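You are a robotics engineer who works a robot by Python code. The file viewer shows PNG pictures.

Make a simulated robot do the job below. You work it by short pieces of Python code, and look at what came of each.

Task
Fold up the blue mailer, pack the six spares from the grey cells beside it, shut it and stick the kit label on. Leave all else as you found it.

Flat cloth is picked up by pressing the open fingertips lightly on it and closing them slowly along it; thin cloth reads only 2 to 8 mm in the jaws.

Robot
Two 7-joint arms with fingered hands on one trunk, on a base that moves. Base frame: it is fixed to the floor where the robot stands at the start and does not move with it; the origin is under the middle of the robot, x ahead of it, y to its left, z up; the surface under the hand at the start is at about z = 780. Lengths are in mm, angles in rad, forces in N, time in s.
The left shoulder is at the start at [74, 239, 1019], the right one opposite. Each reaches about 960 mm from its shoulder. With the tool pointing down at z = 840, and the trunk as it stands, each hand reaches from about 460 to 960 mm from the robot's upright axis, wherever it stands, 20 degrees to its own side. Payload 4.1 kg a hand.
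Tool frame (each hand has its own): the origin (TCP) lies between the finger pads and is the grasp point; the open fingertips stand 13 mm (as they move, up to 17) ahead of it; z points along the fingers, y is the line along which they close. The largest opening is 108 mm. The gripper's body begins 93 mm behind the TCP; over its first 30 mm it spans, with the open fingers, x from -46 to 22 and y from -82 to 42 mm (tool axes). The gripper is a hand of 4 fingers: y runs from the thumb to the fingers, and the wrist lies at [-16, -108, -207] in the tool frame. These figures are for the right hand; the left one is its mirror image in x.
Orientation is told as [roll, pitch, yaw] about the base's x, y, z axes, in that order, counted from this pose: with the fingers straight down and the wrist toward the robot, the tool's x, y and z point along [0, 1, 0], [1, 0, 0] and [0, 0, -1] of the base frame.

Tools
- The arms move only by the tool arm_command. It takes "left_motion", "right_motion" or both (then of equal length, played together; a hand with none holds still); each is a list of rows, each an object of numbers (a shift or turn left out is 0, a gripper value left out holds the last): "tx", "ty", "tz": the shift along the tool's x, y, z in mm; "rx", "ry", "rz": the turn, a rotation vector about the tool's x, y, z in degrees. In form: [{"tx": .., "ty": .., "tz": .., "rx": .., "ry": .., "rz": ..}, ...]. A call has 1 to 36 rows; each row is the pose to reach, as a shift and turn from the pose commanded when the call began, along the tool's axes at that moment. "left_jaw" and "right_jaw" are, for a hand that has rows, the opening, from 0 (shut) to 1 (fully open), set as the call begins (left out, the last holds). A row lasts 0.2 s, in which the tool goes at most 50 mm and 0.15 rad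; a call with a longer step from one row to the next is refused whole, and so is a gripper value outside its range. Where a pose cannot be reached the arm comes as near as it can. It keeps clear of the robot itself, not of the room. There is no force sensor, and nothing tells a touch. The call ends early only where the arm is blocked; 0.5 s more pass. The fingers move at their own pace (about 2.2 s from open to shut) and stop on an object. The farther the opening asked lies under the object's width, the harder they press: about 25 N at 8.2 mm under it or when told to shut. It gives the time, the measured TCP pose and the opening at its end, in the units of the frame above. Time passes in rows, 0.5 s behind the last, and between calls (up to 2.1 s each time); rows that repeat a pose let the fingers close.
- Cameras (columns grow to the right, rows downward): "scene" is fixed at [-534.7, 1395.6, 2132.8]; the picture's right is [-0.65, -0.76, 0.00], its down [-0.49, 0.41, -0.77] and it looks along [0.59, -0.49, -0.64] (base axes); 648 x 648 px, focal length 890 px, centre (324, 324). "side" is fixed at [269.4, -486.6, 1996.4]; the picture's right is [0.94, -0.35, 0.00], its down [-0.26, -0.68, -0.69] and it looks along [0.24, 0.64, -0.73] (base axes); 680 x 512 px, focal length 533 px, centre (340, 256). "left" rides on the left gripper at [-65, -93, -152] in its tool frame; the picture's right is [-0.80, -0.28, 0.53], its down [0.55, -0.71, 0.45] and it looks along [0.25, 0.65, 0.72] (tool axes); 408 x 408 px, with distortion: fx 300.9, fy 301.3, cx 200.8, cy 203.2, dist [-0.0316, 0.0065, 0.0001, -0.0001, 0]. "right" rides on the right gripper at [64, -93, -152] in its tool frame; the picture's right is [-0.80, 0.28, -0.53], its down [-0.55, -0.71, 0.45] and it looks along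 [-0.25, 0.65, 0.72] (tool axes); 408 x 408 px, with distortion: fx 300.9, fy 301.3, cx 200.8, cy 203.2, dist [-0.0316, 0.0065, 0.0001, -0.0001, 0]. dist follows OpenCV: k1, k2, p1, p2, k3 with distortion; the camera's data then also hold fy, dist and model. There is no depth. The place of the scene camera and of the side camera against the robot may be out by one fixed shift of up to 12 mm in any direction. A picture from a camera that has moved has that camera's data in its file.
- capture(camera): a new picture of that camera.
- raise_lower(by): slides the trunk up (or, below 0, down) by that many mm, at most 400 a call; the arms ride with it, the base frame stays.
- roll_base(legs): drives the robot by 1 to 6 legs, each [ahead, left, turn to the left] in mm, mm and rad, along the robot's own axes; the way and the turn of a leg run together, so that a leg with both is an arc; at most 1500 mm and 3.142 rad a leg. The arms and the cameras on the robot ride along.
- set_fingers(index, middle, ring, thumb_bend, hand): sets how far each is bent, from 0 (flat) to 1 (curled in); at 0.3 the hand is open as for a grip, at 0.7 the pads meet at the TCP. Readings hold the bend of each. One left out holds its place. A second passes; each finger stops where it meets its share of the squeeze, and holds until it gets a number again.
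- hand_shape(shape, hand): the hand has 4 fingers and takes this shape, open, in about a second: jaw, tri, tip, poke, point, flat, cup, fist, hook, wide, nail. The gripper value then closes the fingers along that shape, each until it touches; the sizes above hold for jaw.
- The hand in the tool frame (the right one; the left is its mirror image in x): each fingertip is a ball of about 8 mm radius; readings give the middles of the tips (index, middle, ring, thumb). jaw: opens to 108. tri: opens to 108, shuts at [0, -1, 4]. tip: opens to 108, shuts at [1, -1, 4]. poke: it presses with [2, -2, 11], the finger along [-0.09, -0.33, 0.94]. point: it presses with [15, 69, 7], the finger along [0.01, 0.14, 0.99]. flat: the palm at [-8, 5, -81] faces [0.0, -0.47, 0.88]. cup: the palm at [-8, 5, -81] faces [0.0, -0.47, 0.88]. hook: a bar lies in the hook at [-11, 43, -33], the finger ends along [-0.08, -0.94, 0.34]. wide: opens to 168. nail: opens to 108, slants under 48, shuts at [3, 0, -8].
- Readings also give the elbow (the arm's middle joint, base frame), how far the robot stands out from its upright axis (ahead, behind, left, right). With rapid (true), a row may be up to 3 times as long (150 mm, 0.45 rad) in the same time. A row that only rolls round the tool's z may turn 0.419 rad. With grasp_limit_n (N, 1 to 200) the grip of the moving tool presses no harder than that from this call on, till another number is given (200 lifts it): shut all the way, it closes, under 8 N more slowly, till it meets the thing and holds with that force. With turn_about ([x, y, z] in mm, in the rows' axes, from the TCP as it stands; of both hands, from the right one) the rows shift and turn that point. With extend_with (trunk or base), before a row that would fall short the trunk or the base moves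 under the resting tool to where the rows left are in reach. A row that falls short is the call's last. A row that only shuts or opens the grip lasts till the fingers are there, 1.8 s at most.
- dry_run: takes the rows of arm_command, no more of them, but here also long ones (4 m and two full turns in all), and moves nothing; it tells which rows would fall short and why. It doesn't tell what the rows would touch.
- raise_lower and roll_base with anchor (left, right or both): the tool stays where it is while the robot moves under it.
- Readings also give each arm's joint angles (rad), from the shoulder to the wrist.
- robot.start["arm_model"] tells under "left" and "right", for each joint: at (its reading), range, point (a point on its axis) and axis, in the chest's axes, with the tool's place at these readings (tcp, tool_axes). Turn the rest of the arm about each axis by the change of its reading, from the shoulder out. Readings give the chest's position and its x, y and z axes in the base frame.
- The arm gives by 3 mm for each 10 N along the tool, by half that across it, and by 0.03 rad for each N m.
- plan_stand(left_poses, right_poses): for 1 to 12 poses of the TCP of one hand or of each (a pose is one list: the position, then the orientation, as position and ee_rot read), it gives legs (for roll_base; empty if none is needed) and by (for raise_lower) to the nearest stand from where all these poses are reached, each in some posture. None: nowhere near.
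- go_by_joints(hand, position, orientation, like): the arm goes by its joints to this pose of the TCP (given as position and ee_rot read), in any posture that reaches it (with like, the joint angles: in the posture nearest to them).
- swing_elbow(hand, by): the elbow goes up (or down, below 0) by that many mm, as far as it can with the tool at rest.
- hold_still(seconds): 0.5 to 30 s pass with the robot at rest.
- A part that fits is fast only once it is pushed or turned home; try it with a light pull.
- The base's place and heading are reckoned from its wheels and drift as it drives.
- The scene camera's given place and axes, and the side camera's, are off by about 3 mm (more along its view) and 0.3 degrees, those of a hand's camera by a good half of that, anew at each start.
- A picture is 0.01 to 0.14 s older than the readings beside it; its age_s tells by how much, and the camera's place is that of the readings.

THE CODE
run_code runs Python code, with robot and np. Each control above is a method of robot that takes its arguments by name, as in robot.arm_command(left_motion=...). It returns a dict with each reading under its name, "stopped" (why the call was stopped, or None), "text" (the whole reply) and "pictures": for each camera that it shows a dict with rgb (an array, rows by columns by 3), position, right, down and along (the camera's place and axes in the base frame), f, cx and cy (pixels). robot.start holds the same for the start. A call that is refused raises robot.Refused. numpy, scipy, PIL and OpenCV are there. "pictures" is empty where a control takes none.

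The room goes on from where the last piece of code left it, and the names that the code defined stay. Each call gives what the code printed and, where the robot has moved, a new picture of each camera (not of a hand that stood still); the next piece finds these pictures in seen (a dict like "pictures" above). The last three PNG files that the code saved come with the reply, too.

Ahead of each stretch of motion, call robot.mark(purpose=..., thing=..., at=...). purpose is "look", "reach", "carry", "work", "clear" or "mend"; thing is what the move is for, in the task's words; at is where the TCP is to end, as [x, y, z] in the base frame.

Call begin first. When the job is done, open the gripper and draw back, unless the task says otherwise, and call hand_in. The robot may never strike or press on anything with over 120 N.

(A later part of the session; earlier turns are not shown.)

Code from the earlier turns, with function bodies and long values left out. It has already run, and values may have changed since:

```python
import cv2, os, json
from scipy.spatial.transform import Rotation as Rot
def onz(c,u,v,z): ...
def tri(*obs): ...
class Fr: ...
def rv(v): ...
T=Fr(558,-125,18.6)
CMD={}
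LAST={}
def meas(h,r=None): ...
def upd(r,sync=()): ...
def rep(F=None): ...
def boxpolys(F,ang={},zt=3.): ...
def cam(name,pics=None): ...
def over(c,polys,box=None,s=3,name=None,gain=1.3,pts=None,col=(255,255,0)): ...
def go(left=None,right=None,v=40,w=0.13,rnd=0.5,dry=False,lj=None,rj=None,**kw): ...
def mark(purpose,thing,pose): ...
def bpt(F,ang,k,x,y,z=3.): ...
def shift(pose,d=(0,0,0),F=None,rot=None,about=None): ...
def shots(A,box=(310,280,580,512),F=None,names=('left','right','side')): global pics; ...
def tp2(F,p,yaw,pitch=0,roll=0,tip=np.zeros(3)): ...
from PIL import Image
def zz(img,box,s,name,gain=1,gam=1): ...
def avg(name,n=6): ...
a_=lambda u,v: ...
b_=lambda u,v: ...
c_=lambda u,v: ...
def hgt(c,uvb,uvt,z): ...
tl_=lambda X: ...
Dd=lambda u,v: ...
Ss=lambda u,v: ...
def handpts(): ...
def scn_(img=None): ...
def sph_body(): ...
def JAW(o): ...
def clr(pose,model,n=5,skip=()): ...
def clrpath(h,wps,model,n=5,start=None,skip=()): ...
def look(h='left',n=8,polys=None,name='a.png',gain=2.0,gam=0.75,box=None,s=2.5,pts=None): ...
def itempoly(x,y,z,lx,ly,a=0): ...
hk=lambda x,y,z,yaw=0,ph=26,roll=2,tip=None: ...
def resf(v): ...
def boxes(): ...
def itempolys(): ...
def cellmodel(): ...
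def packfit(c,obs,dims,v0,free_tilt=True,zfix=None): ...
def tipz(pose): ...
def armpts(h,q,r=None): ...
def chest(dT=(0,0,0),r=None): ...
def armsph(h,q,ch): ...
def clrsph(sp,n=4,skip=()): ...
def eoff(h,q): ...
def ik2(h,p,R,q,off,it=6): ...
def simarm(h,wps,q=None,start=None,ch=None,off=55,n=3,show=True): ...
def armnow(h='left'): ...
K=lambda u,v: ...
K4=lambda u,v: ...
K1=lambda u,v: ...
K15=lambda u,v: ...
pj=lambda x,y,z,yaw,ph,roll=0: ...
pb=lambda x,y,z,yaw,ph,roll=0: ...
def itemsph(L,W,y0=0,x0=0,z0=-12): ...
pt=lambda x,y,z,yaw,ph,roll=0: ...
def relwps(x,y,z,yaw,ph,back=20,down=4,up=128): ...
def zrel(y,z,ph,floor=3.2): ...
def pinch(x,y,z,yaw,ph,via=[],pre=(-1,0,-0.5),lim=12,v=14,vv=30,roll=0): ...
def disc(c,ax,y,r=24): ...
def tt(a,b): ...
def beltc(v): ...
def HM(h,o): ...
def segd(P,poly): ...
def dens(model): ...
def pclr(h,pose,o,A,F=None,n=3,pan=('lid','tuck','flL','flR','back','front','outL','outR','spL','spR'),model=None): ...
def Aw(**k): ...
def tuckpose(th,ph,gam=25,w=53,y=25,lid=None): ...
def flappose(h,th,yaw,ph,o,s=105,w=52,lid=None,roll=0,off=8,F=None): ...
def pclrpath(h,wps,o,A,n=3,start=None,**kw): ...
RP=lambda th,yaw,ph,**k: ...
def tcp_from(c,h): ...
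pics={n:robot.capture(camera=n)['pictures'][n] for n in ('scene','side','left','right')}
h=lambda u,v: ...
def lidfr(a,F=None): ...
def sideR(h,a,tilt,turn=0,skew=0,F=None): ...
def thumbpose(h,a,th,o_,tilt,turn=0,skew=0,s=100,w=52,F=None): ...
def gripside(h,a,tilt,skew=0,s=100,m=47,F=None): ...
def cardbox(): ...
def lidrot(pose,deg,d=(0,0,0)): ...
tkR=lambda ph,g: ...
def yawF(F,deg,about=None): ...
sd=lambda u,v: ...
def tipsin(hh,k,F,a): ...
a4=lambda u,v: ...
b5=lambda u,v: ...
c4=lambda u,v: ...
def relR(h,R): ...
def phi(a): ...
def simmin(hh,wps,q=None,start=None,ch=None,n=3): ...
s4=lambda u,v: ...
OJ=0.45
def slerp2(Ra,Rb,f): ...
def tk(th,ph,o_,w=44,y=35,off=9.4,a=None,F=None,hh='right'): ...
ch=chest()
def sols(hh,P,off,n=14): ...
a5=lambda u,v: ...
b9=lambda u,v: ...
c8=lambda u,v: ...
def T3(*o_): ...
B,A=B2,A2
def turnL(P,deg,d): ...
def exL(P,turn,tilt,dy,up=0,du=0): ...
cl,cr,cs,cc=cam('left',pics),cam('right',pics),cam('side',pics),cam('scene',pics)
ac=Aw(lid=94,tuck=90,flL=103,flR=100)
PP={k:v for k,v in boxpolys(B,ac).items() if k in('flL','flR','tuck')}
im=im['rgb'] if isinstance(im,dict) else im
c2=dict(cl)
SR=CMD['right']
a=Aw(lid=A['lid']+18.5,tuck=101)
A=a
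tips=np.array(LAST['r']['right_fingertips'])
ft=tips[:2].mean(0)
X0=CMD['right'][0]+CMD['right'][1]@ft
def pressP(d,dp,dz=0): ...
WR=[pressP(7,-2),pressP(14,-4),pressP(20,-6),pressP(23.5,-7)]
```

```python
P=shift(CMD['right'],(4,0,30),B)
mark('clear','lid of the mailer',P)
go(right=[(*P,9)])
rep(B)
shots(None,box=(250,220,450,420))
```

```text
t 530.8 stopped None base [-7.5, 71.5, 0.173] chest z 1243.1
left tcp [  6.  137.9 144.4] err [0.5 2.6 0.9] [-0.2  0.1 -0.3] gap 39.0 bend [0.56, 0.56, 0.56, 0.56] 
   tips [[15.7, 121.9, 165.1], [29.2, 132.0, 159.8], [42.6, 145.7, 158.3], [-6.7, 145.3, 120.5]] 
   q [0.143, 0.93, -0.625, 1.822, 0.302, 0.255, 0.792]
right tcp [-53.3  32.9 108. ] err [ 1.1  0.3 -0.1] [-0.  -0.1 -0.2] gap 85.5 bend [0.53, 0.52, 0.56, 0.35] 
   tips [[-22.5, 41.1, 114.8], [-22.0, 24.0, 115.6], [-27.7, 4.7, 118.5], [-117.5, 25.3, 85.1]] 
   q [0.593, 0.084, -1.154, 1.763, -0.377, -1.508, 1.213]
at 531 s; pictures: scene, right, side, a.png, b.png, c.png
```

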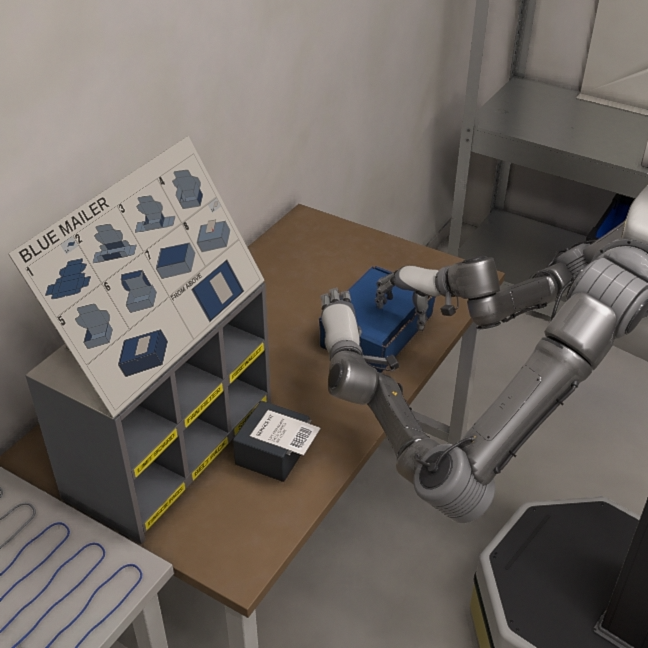

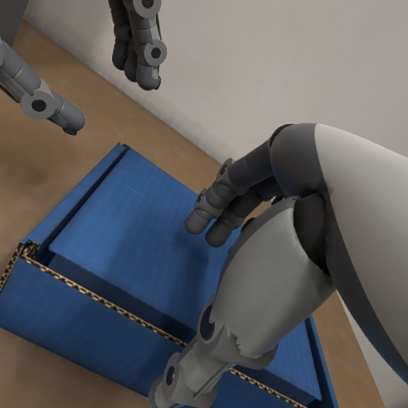

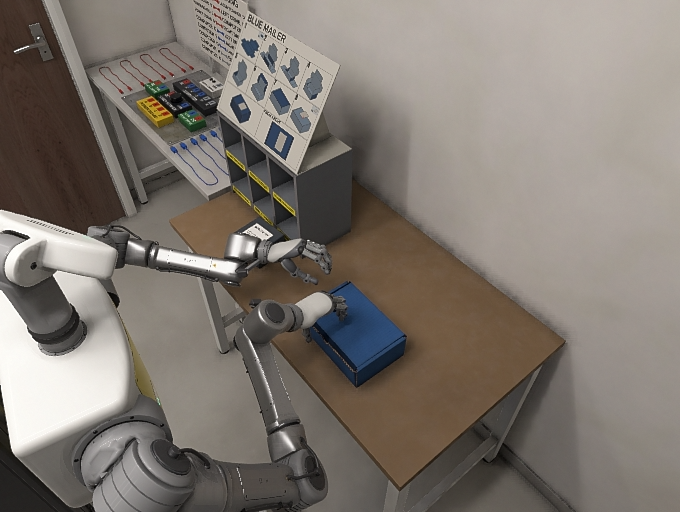

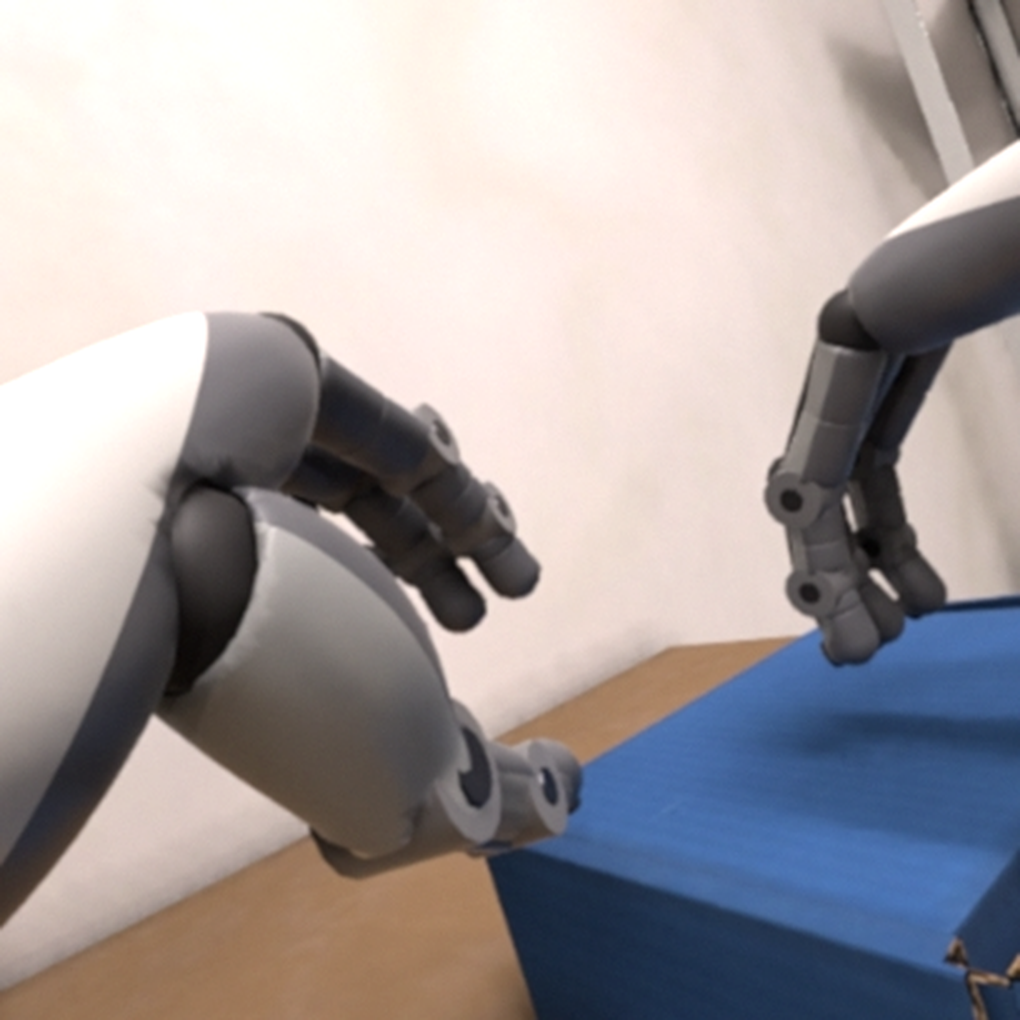

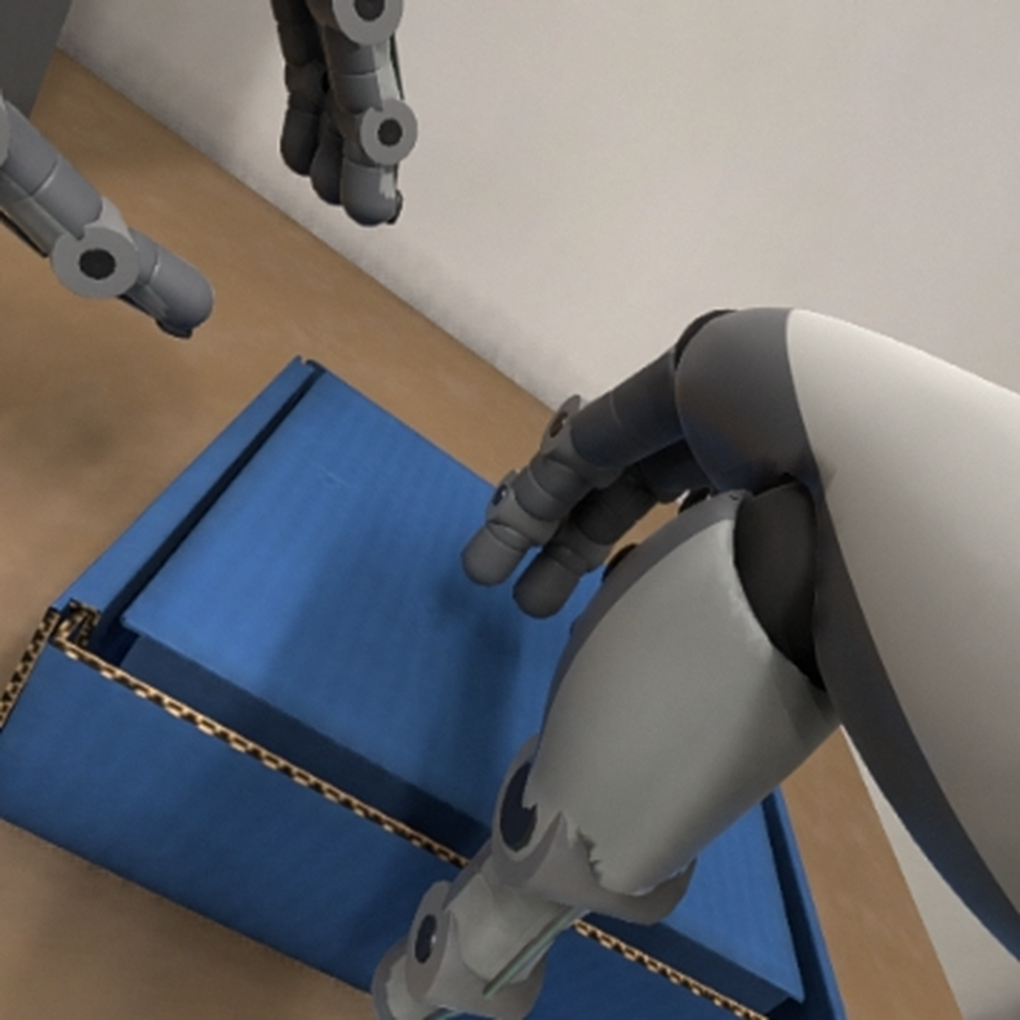

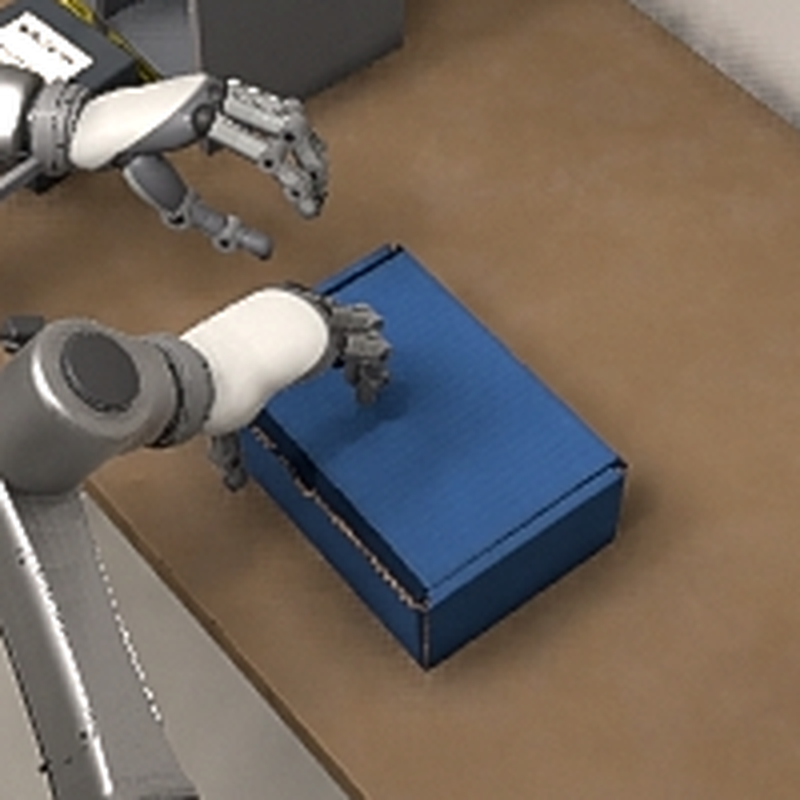

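```python
def avgim(n,k=6):
    im=avg(n,k); return im['rgb'] if isinstance(im,dict) else im
IS,IC=avgim('side'),avgim('scene')
zz(IS,(290,270,420,400),8,'a.png',1.4,0.75)
zz(IC,(310,250,450,380),8,'b.png',1.4,0.75)
zz(IC,(225,385,335,495),9,'c.png',1.0,0.8)
```

```text
at 531 s; pictures: a.png, b.png, c.png
```

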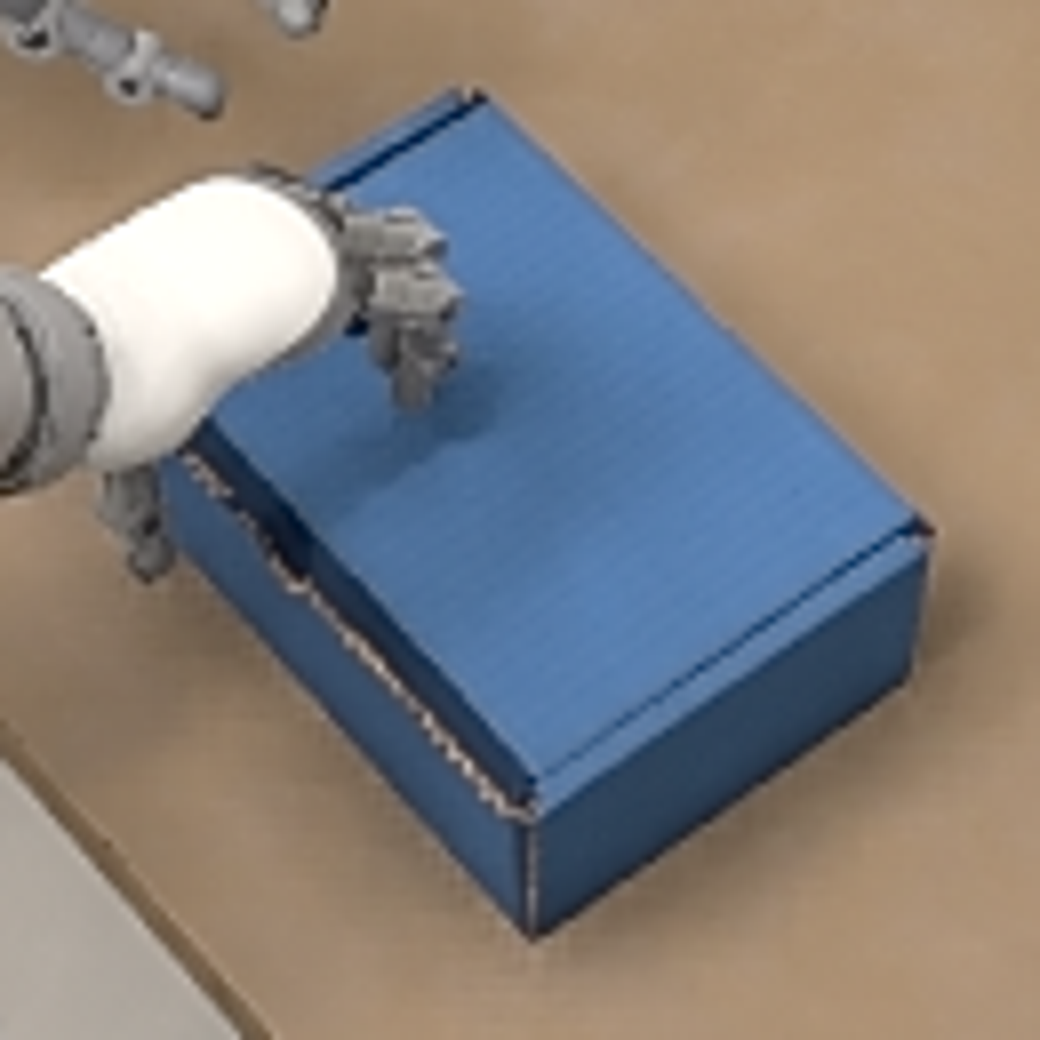

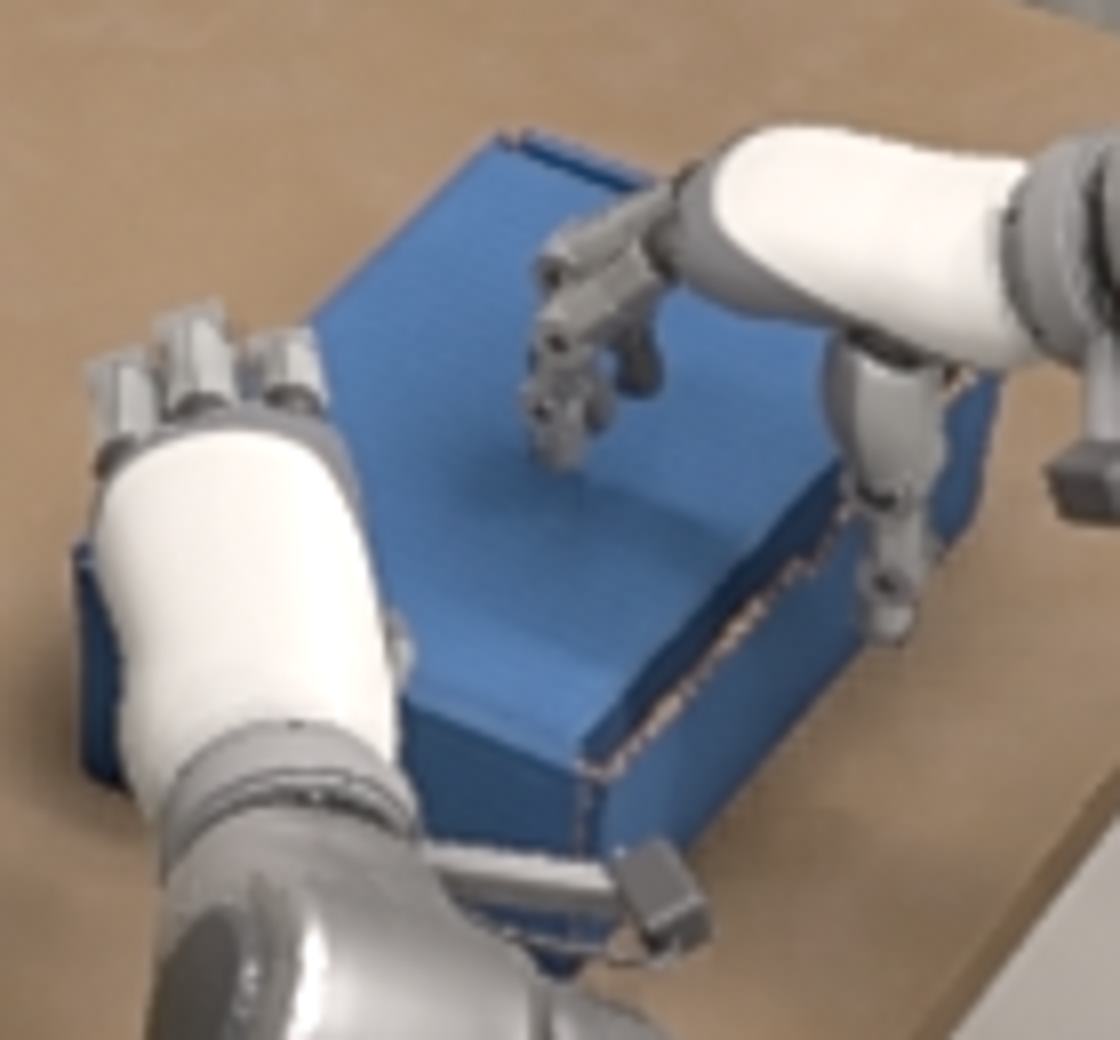

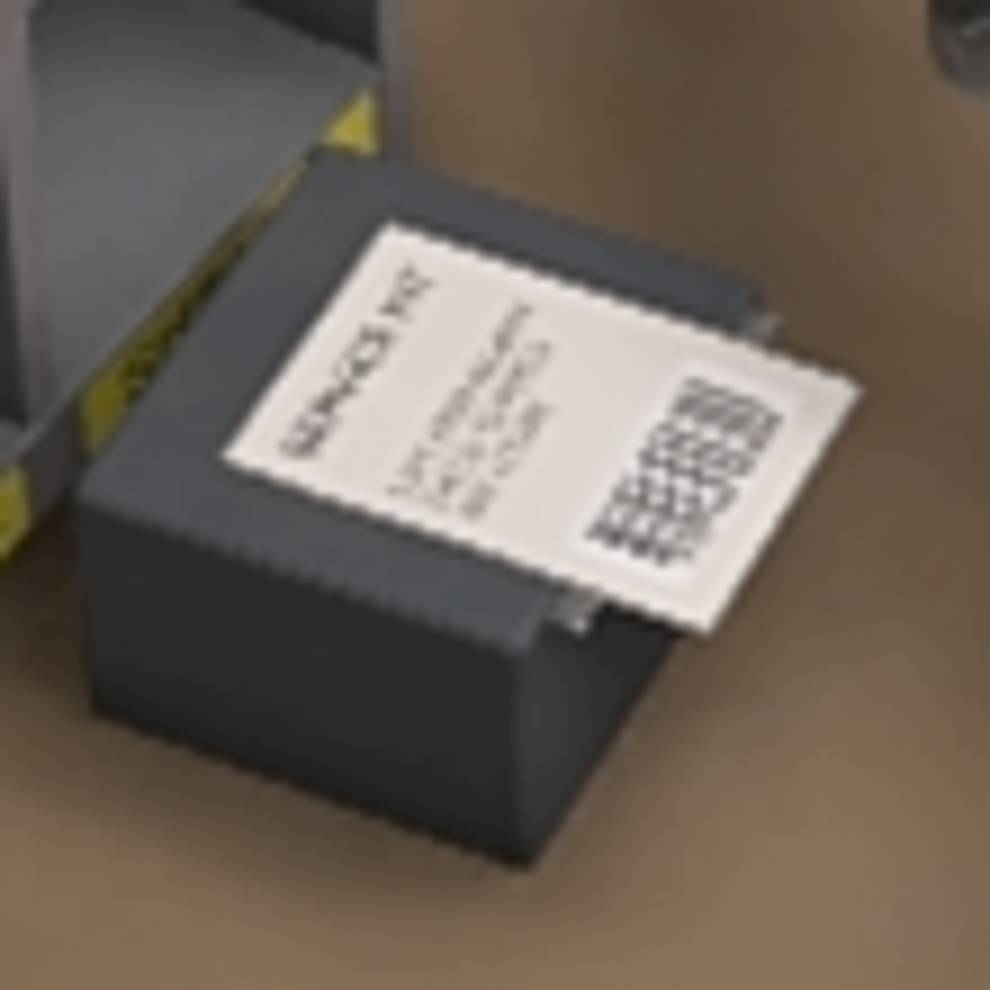

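```python
IC=avgim('scene',14)
zz(IC,(110,205,260,385),6,'a.png',1.0,0.9)
cl,cr,cs,cc=cam('left',pics),cam('right',pics),cam('side',pics),cam('scene',pics)
s8=lambda u,v:(290+u/8,270+v/8); d8=lambda u,v:(310+u/8,250+v/8)
for nm,o_ in (('lid FL',[(cr,h(124,622)),(cc,d8(580,738)),(cl,h(960,915))]),('lid FR',[(cr,h(803,998)),(cs,s8(535,780))]),('lid BL',[(cr,h(323,372)),(cs,s8(485,103))]),('lid BR',[(cs,s8(916,515)),(cc,d8(495,142))]),
   ('wall FL',[(cr,h(52,640)),(cc,d8(590,772)),(cl,h(975,980))]),('spL back',[(cr,h(298,357)),(cs,s8(455,88))])):
    X,e=tri(*[(c,*uv) for c,uv in o_]); print(nm,B.l(X).round(1),np.array(e).tolist())
for nm,uv,z in (('floor FR',s8(535,942),0),('floor BR',s8(908,685),0),('top FR',s8(530,820),80),('top BR',s8(935,533),80),('lid FR',s8(535,780),82),('lid BR',s8(916,515),81),('lid BL',s8(485,103),81)): print(nm,B.l(onz(cs,*uv,780+z)).round(1))
for nm,uv,z in (('floor BL',d8(85,775),0),('top BL',d8(75,548),80),('floor FL',d8(570,980),0),('top FL',d8(590,772),80),('lid FL',d8(580,738),82),('lid BR',d8(495,142),81)): print(nm,B.l(onz(cc,*uv,780+z)).round(1))
for nm,uv,z in (('floor F',h(0,818),0),('floor F',h(370,992),0),('lid FL',h(124,622),82),('lid FR',h(803,998),82),('lid BL',h(323,372),81),('wall',h(52,640),79),('wall',h(765,1018),79)): print(nm,B.l(onz(cr,*uv,780+z)).round(1))
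```

```text
lid FL [-68.  109.7  80.4] [[6.4, -5.1], [1.4, 2.0], [-3.2, -1.0]]
lid FR [ -68.7 -109.1   72.8] [[0.0, 0.5], [0.0, -0.1]]
lid BL [ 89.5 111.3  76.3] [[-0.0, -0.1], [-0.0, 0.1]]
lid BR [  88.4 -113.3   83.4] [[0.7, -0.8], [0.9, 0.8]]
wall FL [-75.7 119.3  76.8] [[9.1, -8.4], [1.0, 2.7], [1.9, -2.7]]
spL back [ 84.6 122.2  77.9] [[-0.0, -0.2], [-0.0, 0.1]]
floor FR [ -76.9 -121.4    0. ]
floor BR [  81.8 -124.5    0. ]
top FR [ -82.1 -122.4   80. ]
top BR [  87.  -121.5   80. ]
lid FR [ -72.8 -113.5   82. ]
lid BR [  86.4 -113.1   81. ]
lid BL [ 87.  108.4  81. ]
floor BL [ 92.4 113.8   0. ]
top BL [ 97.6 110.5  80. ]
floor FL [-67.8 114.3   0. ]
top FL [-71.2 116.1  80. ]
lid FL [-63.1 107.4  82. ]
lid BR [  93.4 -117.8   81. ]
floor F [-77.7 111.5   0. ]
floor F [-78.4  -2.4   0. ]
lid FL [-74.6 110.6  82. ]
lid FR [-76.3 -95.9  82. ]
lid BL [ 79.8 110.8  81. ]
wall [-84.8 119.5  79. ]
wall [-85.5 -81.   79. ]
at 531 s; pictures: a.png
```

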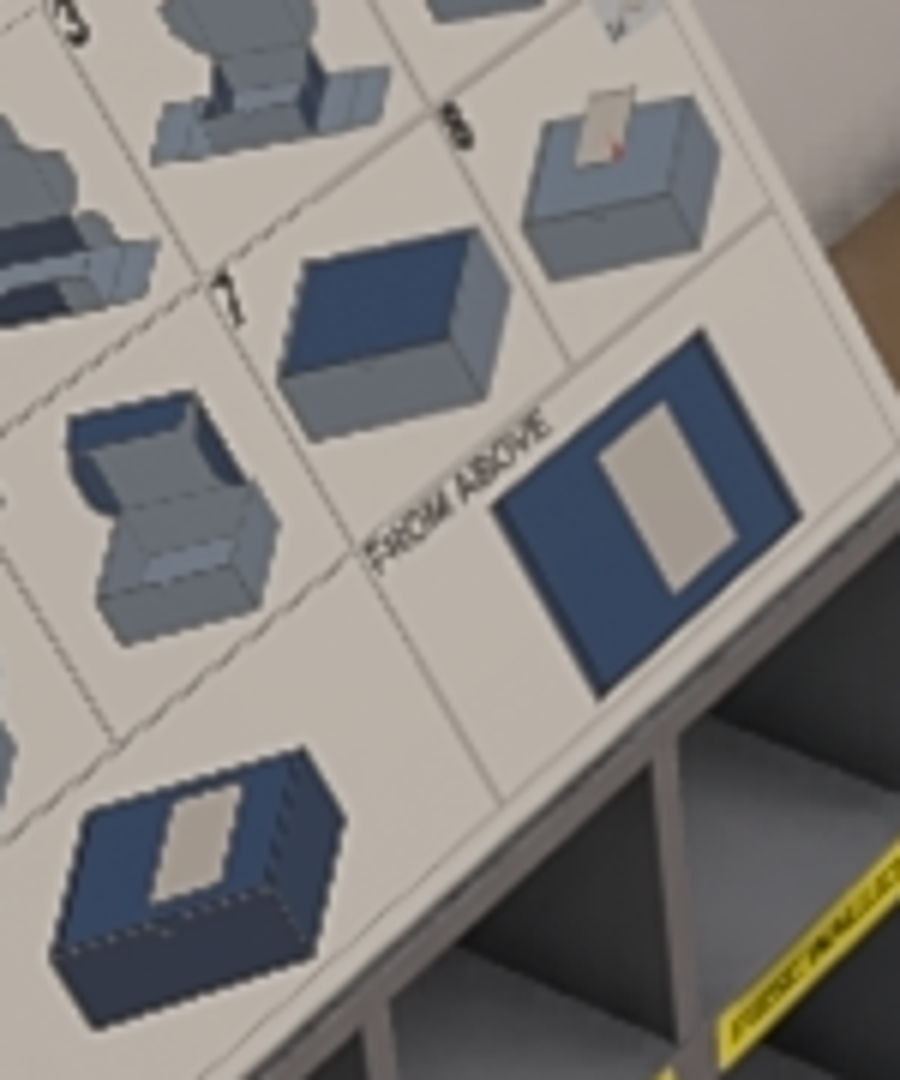

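```python
IS=avgim('side',14)
zz(IS,(255,115,305,170),18,'b.png',1.0,0.9)
src=np.array([(492,510),(703,328),(803,517),(600,700)],float)/6+[110,205]
W_,D__=242,161
dst=np.array([(0,0),(W_,0),(W_,D__),(0,D__)],float)
Hm=cv2.getPerspectiveTransform(src.astype('f4'),dst.astype('f4'))
lab=np.array([(598,458),(667,400),(738,537),(673,595)],float)/6+[110,205]
L_=cv2.perspectiveTransform(lab[None],Hm)[0]; print(L_.round(1),L_.mean(0)-[W_/2,D__/2])
S4=np.array([[3.2,0,110],[0,3.2,110],[0,0,1]])@Hm@np.array([[1,0,0.5],[0,1,0.5],[0,0,1]])
Image.fromarray(cv2.warpPerspective(IC.astype(np.uint8),S4,(1000,740),flags=cv2.INTER_CUBIC)).save('a.png')
```

```text
[[103.   22.2]
 [182.1  23.3]
 [179.9 138.4]
 [102.6 138.3]] [20.89046524  0.06577455]
at 531 s; pictures: b.png, a.png
```

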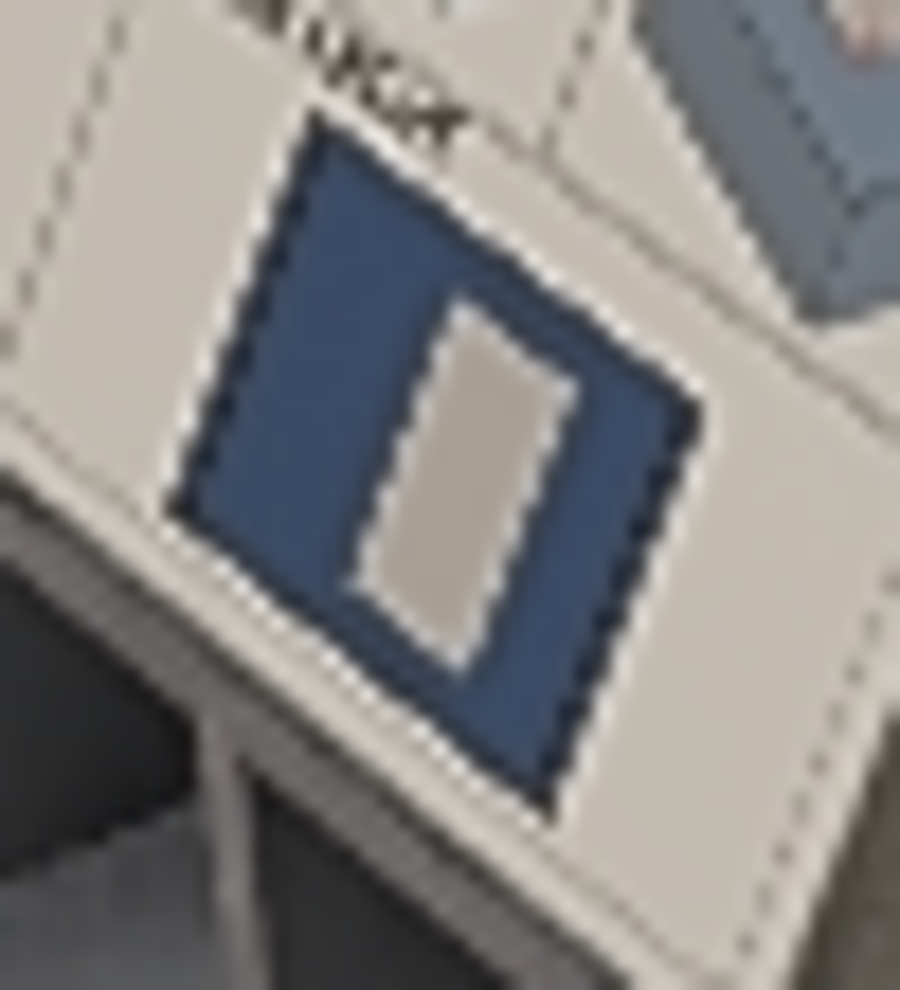

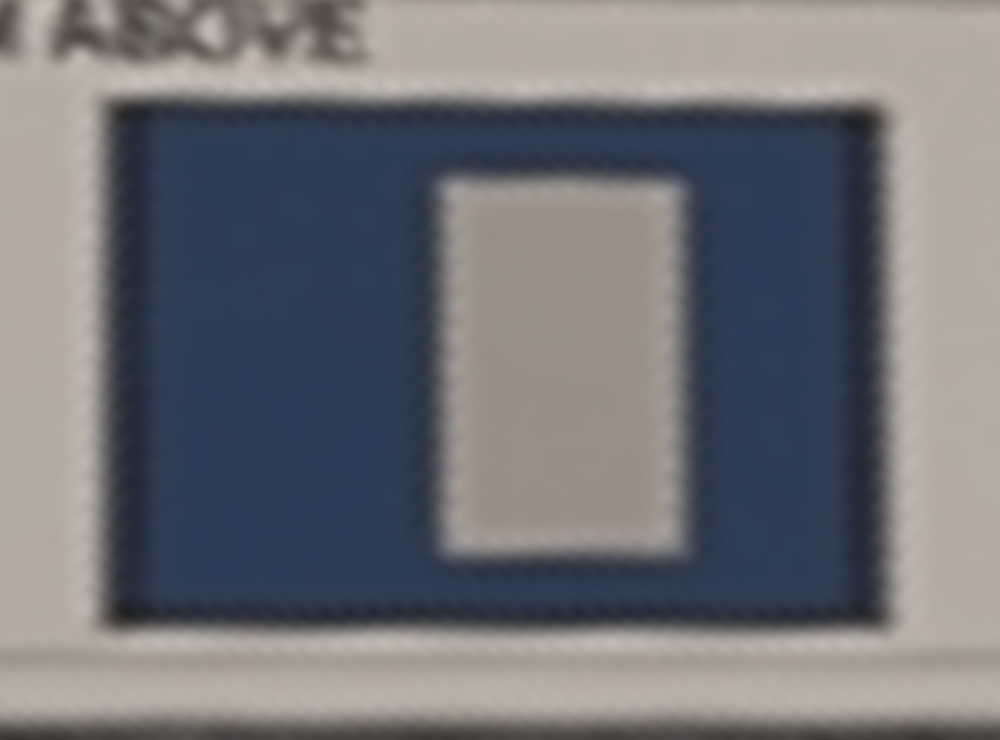

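```python
B=Fr(*B.w([2.3,-1.6,0])[:2],np.degrees(B.a)-0.3); A.update(back=85.5,front=86,lid=94.5,tuck=85)
c9=lambda u,v:(225+u/9,385+v/9)
for z in (74,78): print(z,[T.l(onz(cc,*c9(*p),780+z)).round(1).tolist() for p in ((392,222),(862,385),(708,636),(222,456),(578,625),(770,325))])
LF=Fr(*T.w([130,806.75,0])[:2],np.degrees(T.a)+6.75)
PRE=tp2(LF,(-95,0,90),0,72); GRS=tp2(LF,(-48,0,77),0,72)
S_=CMD['left']
W1=(B.w([-35,190,175]),slerp2(S_[1],PRE[1],0.2)); W2=(B.w([-125,300,150]),slerp2(S_[1],PRE[1],0.62)); W3=tp2(LF,(-112,-25,105),-3,71)
pathL=[W1,W2,W3,(*PRE,20)]
print(np.degrees(Rot.from_matrix(PRE[1]@S_[1].T).magnitude()),B.l(PRE[0]).round())
q=None;st=None
for W in pathL+[GRS]:
    q=simmin('left',[W],q=q,start=st); st=W[:2]
print(clrpath('left',pathL,JAW(1.0),skip=('lid',),n=4)); print(clrpath('left',[GRS],JAW(0.3),skip=('lid',),n=4,start=PRE))
for off in (60,160):
    for q in sols('left',PRE,off,8):
        sp,a6,pts=armsph('left',q,ch); print(off,q.round(2).tolist(),(a6@B.R).round(2),'elb',T.l(pts[3]).round(),'wr',T.l(pts[5]).round(),clrsph(sp,1))
```

```text
74 [[197.7, 769.8, 74.0], [82.1, 757.9, 74.0], [72.2, 836.7, 74.0], [189.6, 847.6, 74.0], [97.4, 848.4, 74.0], [108.8, 753.0, 74.0]]
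78 [[195.3, 773.0, 78.0], [80.1, 761.1, 78.0], [70.2, 839.7, 78.0], [187.3, 850.5, 78.0], [95.3, 851.3, 78.0], [106.8, 756.2, 78.0]]
64.84281706398 [-134.  425.   90.]
  q [-0.14, 0.81, -0.32, 2.04, 0.2, 0.07, 0.69] a6 [-0.52, -0.71, -0.48] elbow [-516.0, 484.0, 191.0] off 242 err 0.0 [(77.3, 'label', 'wcap'), (86.2, 'disp', 'wcap'), (96.1, 'table', 'fend')]
  q [-0.52, 0.37, -0.01, 2.13, -0.01, 0.17, 0.44] a6 [-0.16, -0.92, -0.36] elbow [-685.0, 362.0, 142.0] off 205 err 0.0 [(126.7, 'label', 'wcap'), (141.8, 'table', 'fore'), (150.3, 'disp', 'wcap')]
  q [-0.5, 0.09, 0.21, 1.93, -0.02, 0.41, 0.24] a6 [0.16, -0.96, -0.22] elbow [-688.0, 264.0, 114.0] off 141 err 0.0 [(170.9, 'table', 'fore'), (220.2, 'label', 'wcap'), (250.2, 'disp', 'wcap')]
  q [-0.43, 0.08, 0.26, 1.84, 0.01, 0.45, 0.21] a6 [0.21, -0.96, -0.2] elbow [-665.0, 264.0, 106.0] off 126 err 0.0 [(149.3, 'table', 'fore'), (228.6, 'label', 'fore'), (255.3, 'disp', 'fore')]
  q [-0.32, 0.11, 0.28, 1.72, 0.02, 0.45, 0.19] a6 [0.2, -0.96, -0.17] elbow [-620.0, 274.0, 94.0] off 99 err 0.0 [(101.8, 'table', 'fore'), (185.1, 'label', 'fore'), (208.9, 'disp', 'fore')]
[(21.2, 'table', 'tht'), (27.8, 'bL', 'tht'), (56.2, 'bF', 'tht'), (60.9, 'label', 'mid')]
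[(10.8, 'label', 'idx'), (15.5, 'disp', 'tht'), (39.1, 'table', 'thm'), (141.1, 'wMR', 'mid')]
60 [-0.32, -0.08, 0.51, 1.73, -0.53, 0.58, 0.66] [ 0.31 -0.75 -0.58] elb [-463.  588.   91.] wr [-195.  785.   51.] [(134.9, 'table', 'fend')]
160 [-0.48, 0.19, 0.16, 1.9, 0.36, 0.43, -0.09] [ 0.11 -0.99  0.09] elb [-513.  685.  118.] wr [-195.  785.   51.] [(161.0, 'table', 'fore')]
at 531 s; pictures: none, as the robot has not moved
```

```python
mark('reach','kit label',PRE)
r=upd(robot.hand_shape(shape='tri',hand='left')); print(r['left_fingertips'],r['left_bend'])
go(left=pathL,lj=0.34,v=45,w=0.12)
rep(LF); print(LAST['r']['left_fingertips'])
def labpoly(F=None,z=76,lx=58,ly=39): F=F or LF; return {'label':F.w(np.array([(-lx,-ly,z),(lx,-ly,z),(lx,ly,z),(-lx,ly,z)],float))}
pics={n:robot.capture(camera=n)['pictures'][n] for n in ('scene','side','left','right')}
over(cam('left',pics),labpoly(),None,2.5,'a.png'); over(cam('side',pics),labpoly(),(190,190,310,290),8,'b.png'); over(cam('scene',pics),labpoly(),(225,380,385,520),6,'c.png');
```

```text
[[-9.1, 60.8, 4.5], [8.0, 61.0, 4.1], [26.6, -8.0, -56.6], [7.6, -61.8, 2.0]] [0.31, 0.31, 0.93, 0.31]
t 535.0 stopped None base [-7.5, 71.5, 0.173] chest z 1243.2
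left tcp [-95.1   0.7  91. ] err [-0.1  0.7  1. ] [0.  0.1 0. ] gap 37.8 bend [0.56, 0.57, 0.95, 0.55] 
   tips [[-82.9, -8.1, 114.9], [-83.8, 10.8, 113.9], [-153.7, 27.8, 103.3], [-100.2, 3.0, 64.3]] 
   q [-0.438, 0.086, 0.265, 1.843, 0.012, 0.447, 0.208]
right tcp [ -73.2 -397.7  107.8] err [ 0.9 -0.  -0.3] [-0.  -0.1 -0.2] gap 85.5 bend [0.53, 0.52, 0.56, 0.35] 
   tips [[-41.7, -393.8, 114.6], [-43.5, -410.8, 115.4], [-51.8, -429.1, 118.3], [-137.9, -396.5, 84.9]] 
   q [0.595, 0.082, -1.154, 1.759, -0.377, -1.504, 1.213]
[[-8.8, 26.5, 4.2], [10.1, 25.3, 3.7], [27.1, -6.5, -59.5], [2.3, -26.9, 3.5]]
at 535 s; pictures: scene, left, side, a.png, b.png, c.png
```

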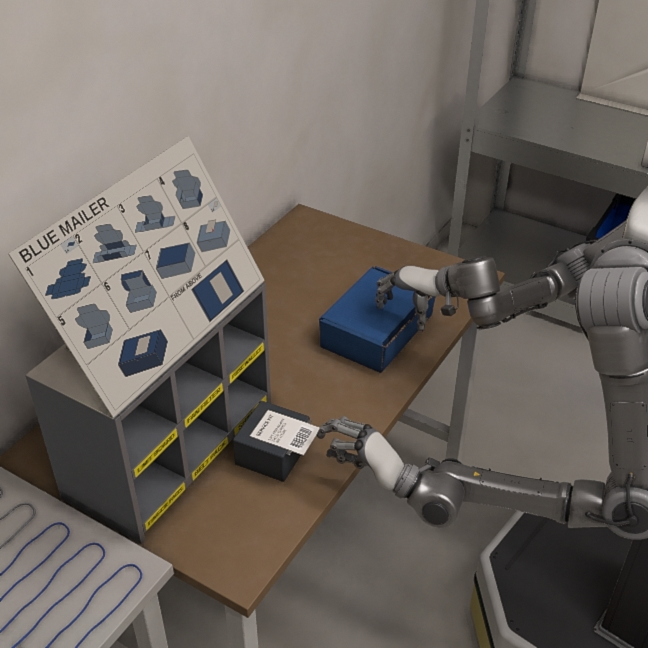

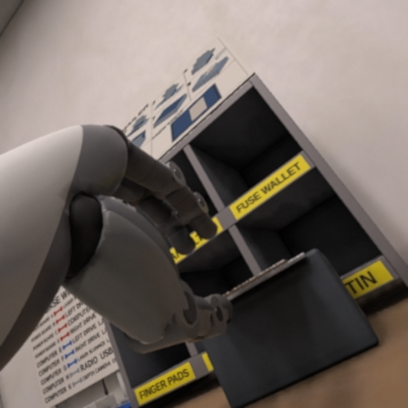

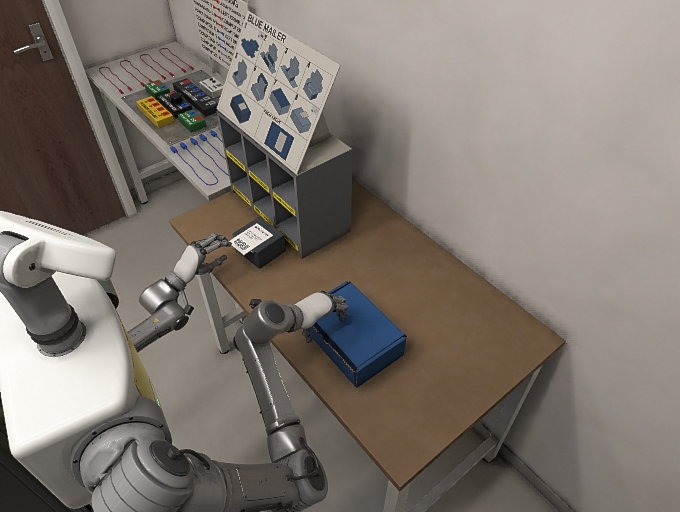

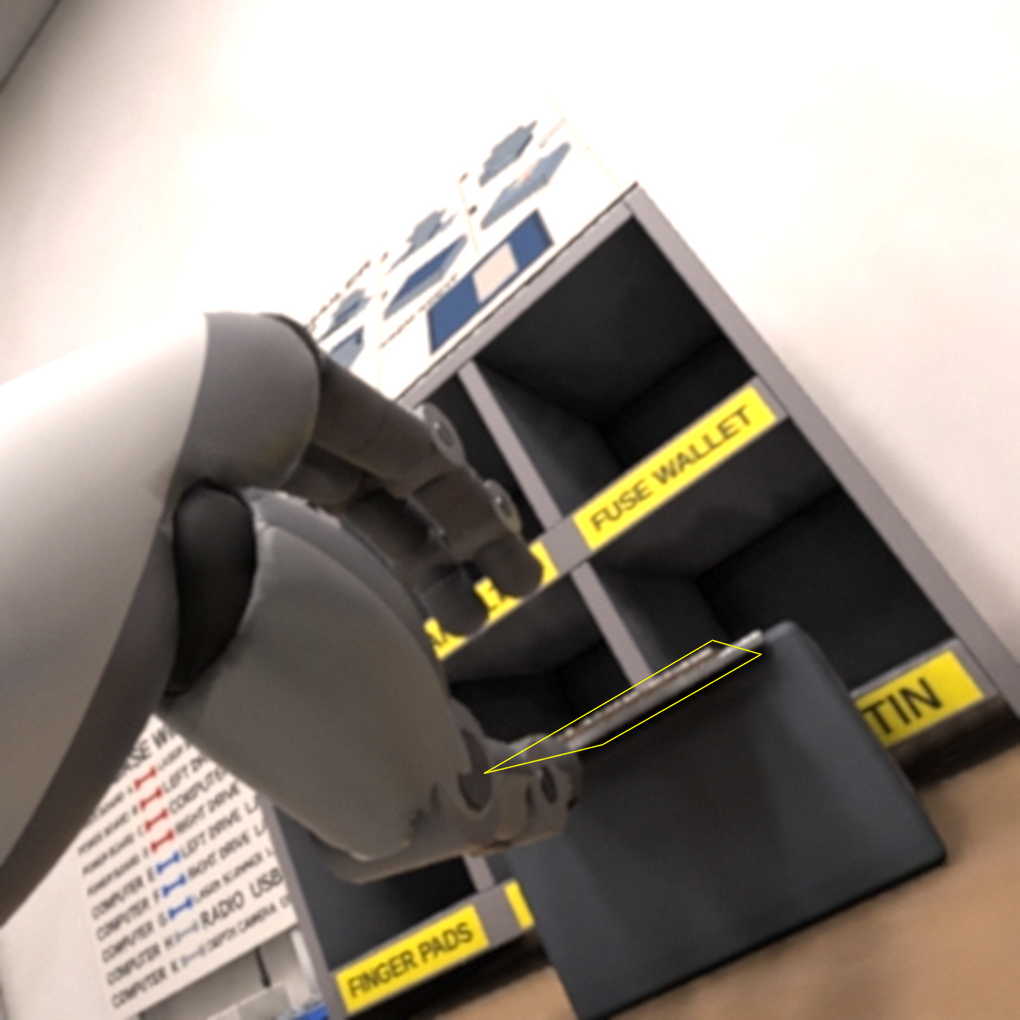

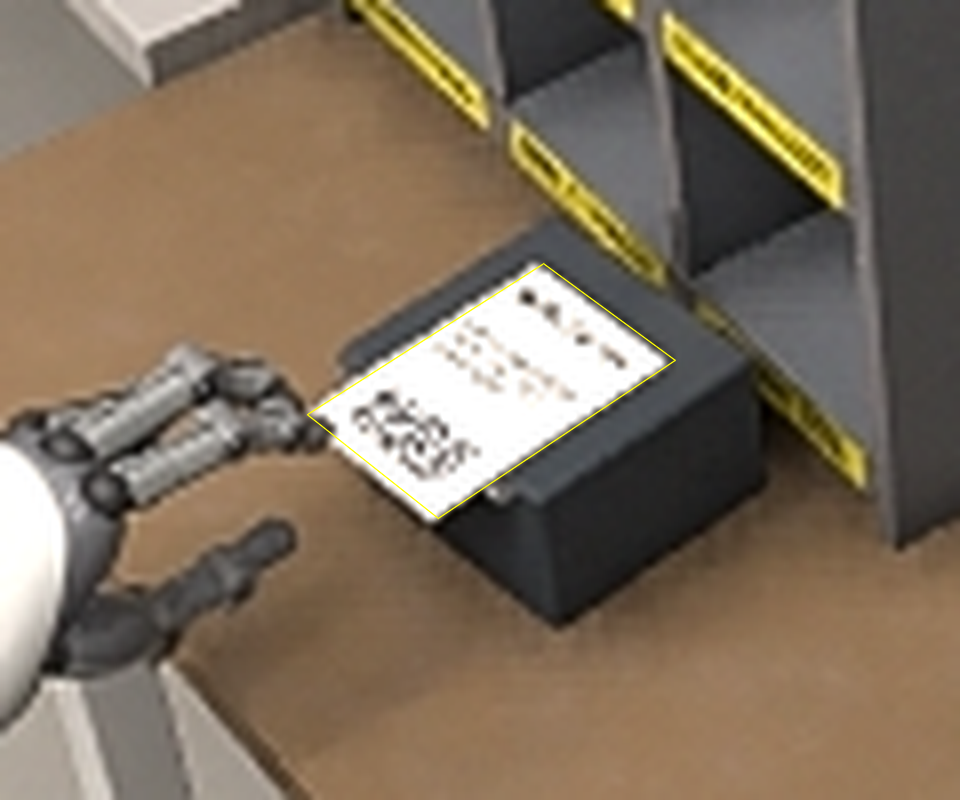

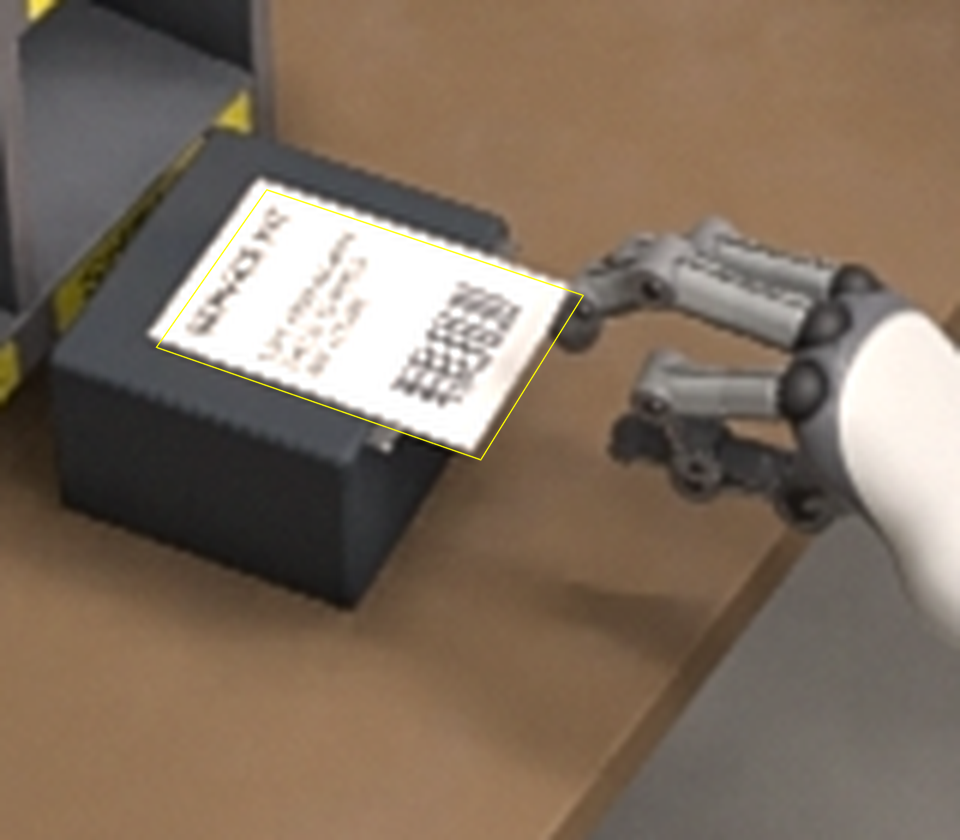

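```python
IL=avgim('left',6)
zz(IL,(200,230,340,330),7,'a.png',1.4,0.7)
IS=avgim('side',6); zz(IS,(220,210,290,270),14,'b.png',0.9,1.0)
cl,cs,cc=cam('left',pics),cam('side',pics),cam('scene',pics); print(LF.l(cl['position']))
```

```text
[-268.43781892  -64.23096591   49.5       ]
at 535 s; pictures: a.png, b.png
```

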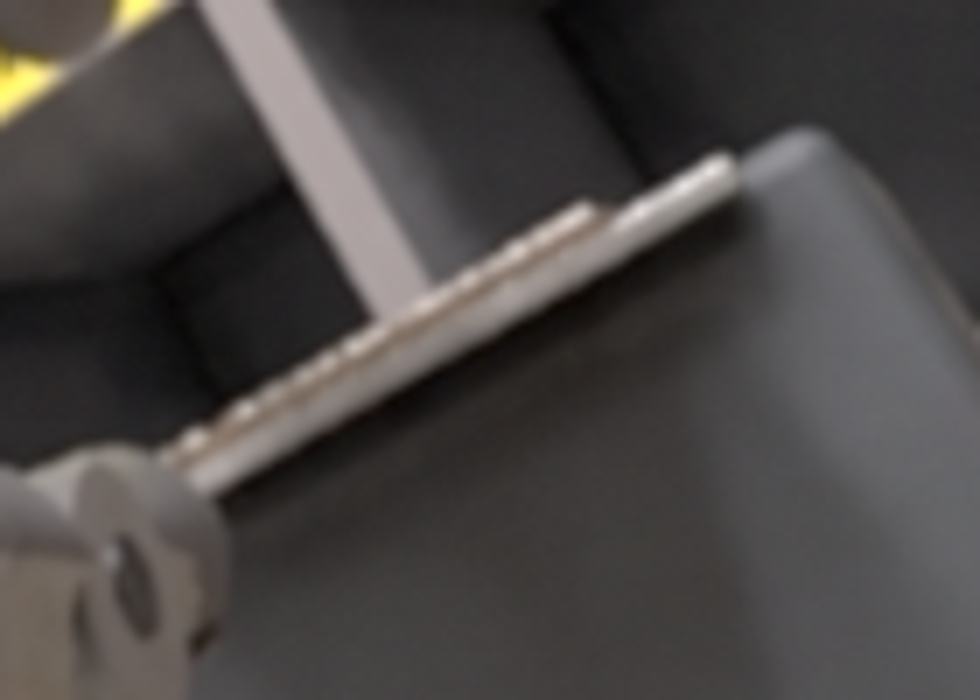

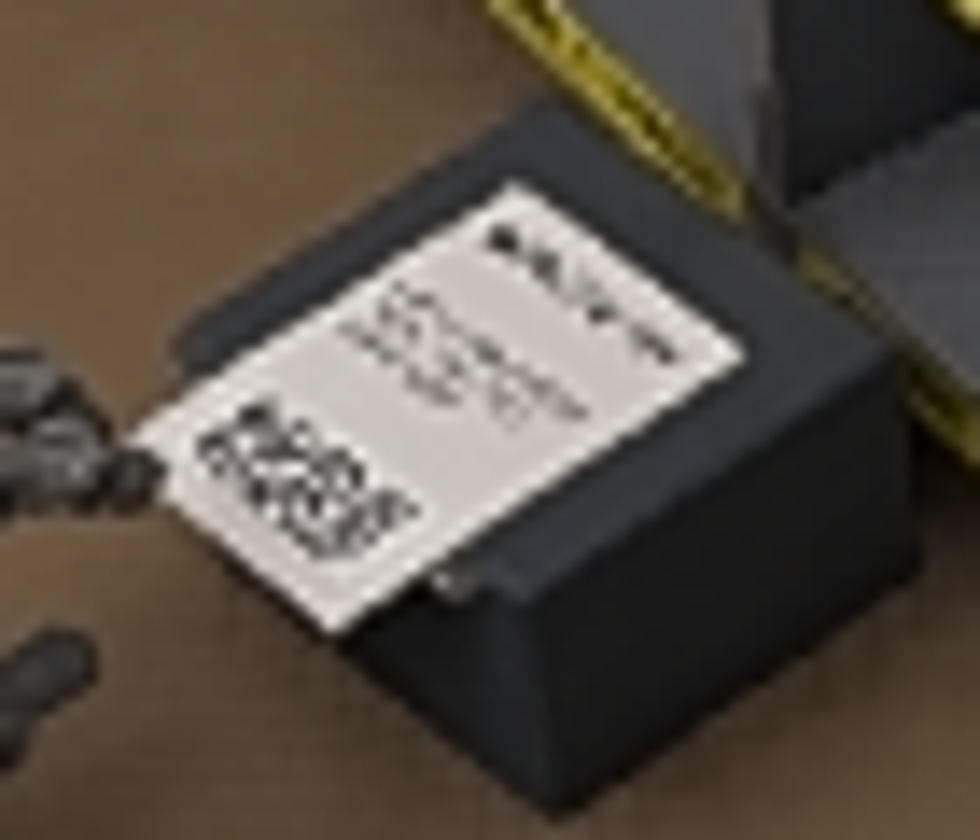

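```python
l7=lambda u,v:(200+u/7,230+v/7); s14=lambda u,v:(220+u/14,210+v/14)
for nm,o_ in (('near R',[(cl,l7(587,203)),(cs,s14(333,635))]),('near R3',[(cl,l7(587,203)),(cs,s14(333,635)),(cc,c9(862,385))]),('bar R',[(cl,l7(730,170)),(cs,s14(452,588))]),('far L',[(cs,s14(514,183)),(cc,c9(222,456))]),('far R',[(cs,s14(746,355)),(cc,c9(392,222))])):
    X,e=tri(*[(c,*uv) for c,uv in o_]); print(nm,LF.l(X).round(1),np.array(e).tolist())
for p in ((333,635),(746,355),(514,183),(125,442)): print(LF.l(onz(cs,*s14(*p),780+74)).round(1))
```

```text
near R [-60.8 -37.7  74.3] [[-0.2, -0.0], [-0.0, 0.0]]
near R3 [-57.9 -38.2  75.7] [[0.1, -2.1], [0.8, -0.7], [1.1, 1.7]]
bar R [-34.8 -47.4  74.1] [[-2.9, -0.3], [0.4, 0.5]]
far L [57.2 39.5 79.3] [[0.8, -0.9], [1.5, 1.3]]
far R [ 56.8 -39.   78.7] [[0.7, -0.8], [1.3, 1.1]]
[-60.6 -37.3  74. ]
[ 55.8 -36.2  74. ]
[56.1 42.9 74. ]
[-55.3  40.3  74. ]
at 535 s; pictures: none, as the robot has not moved
```

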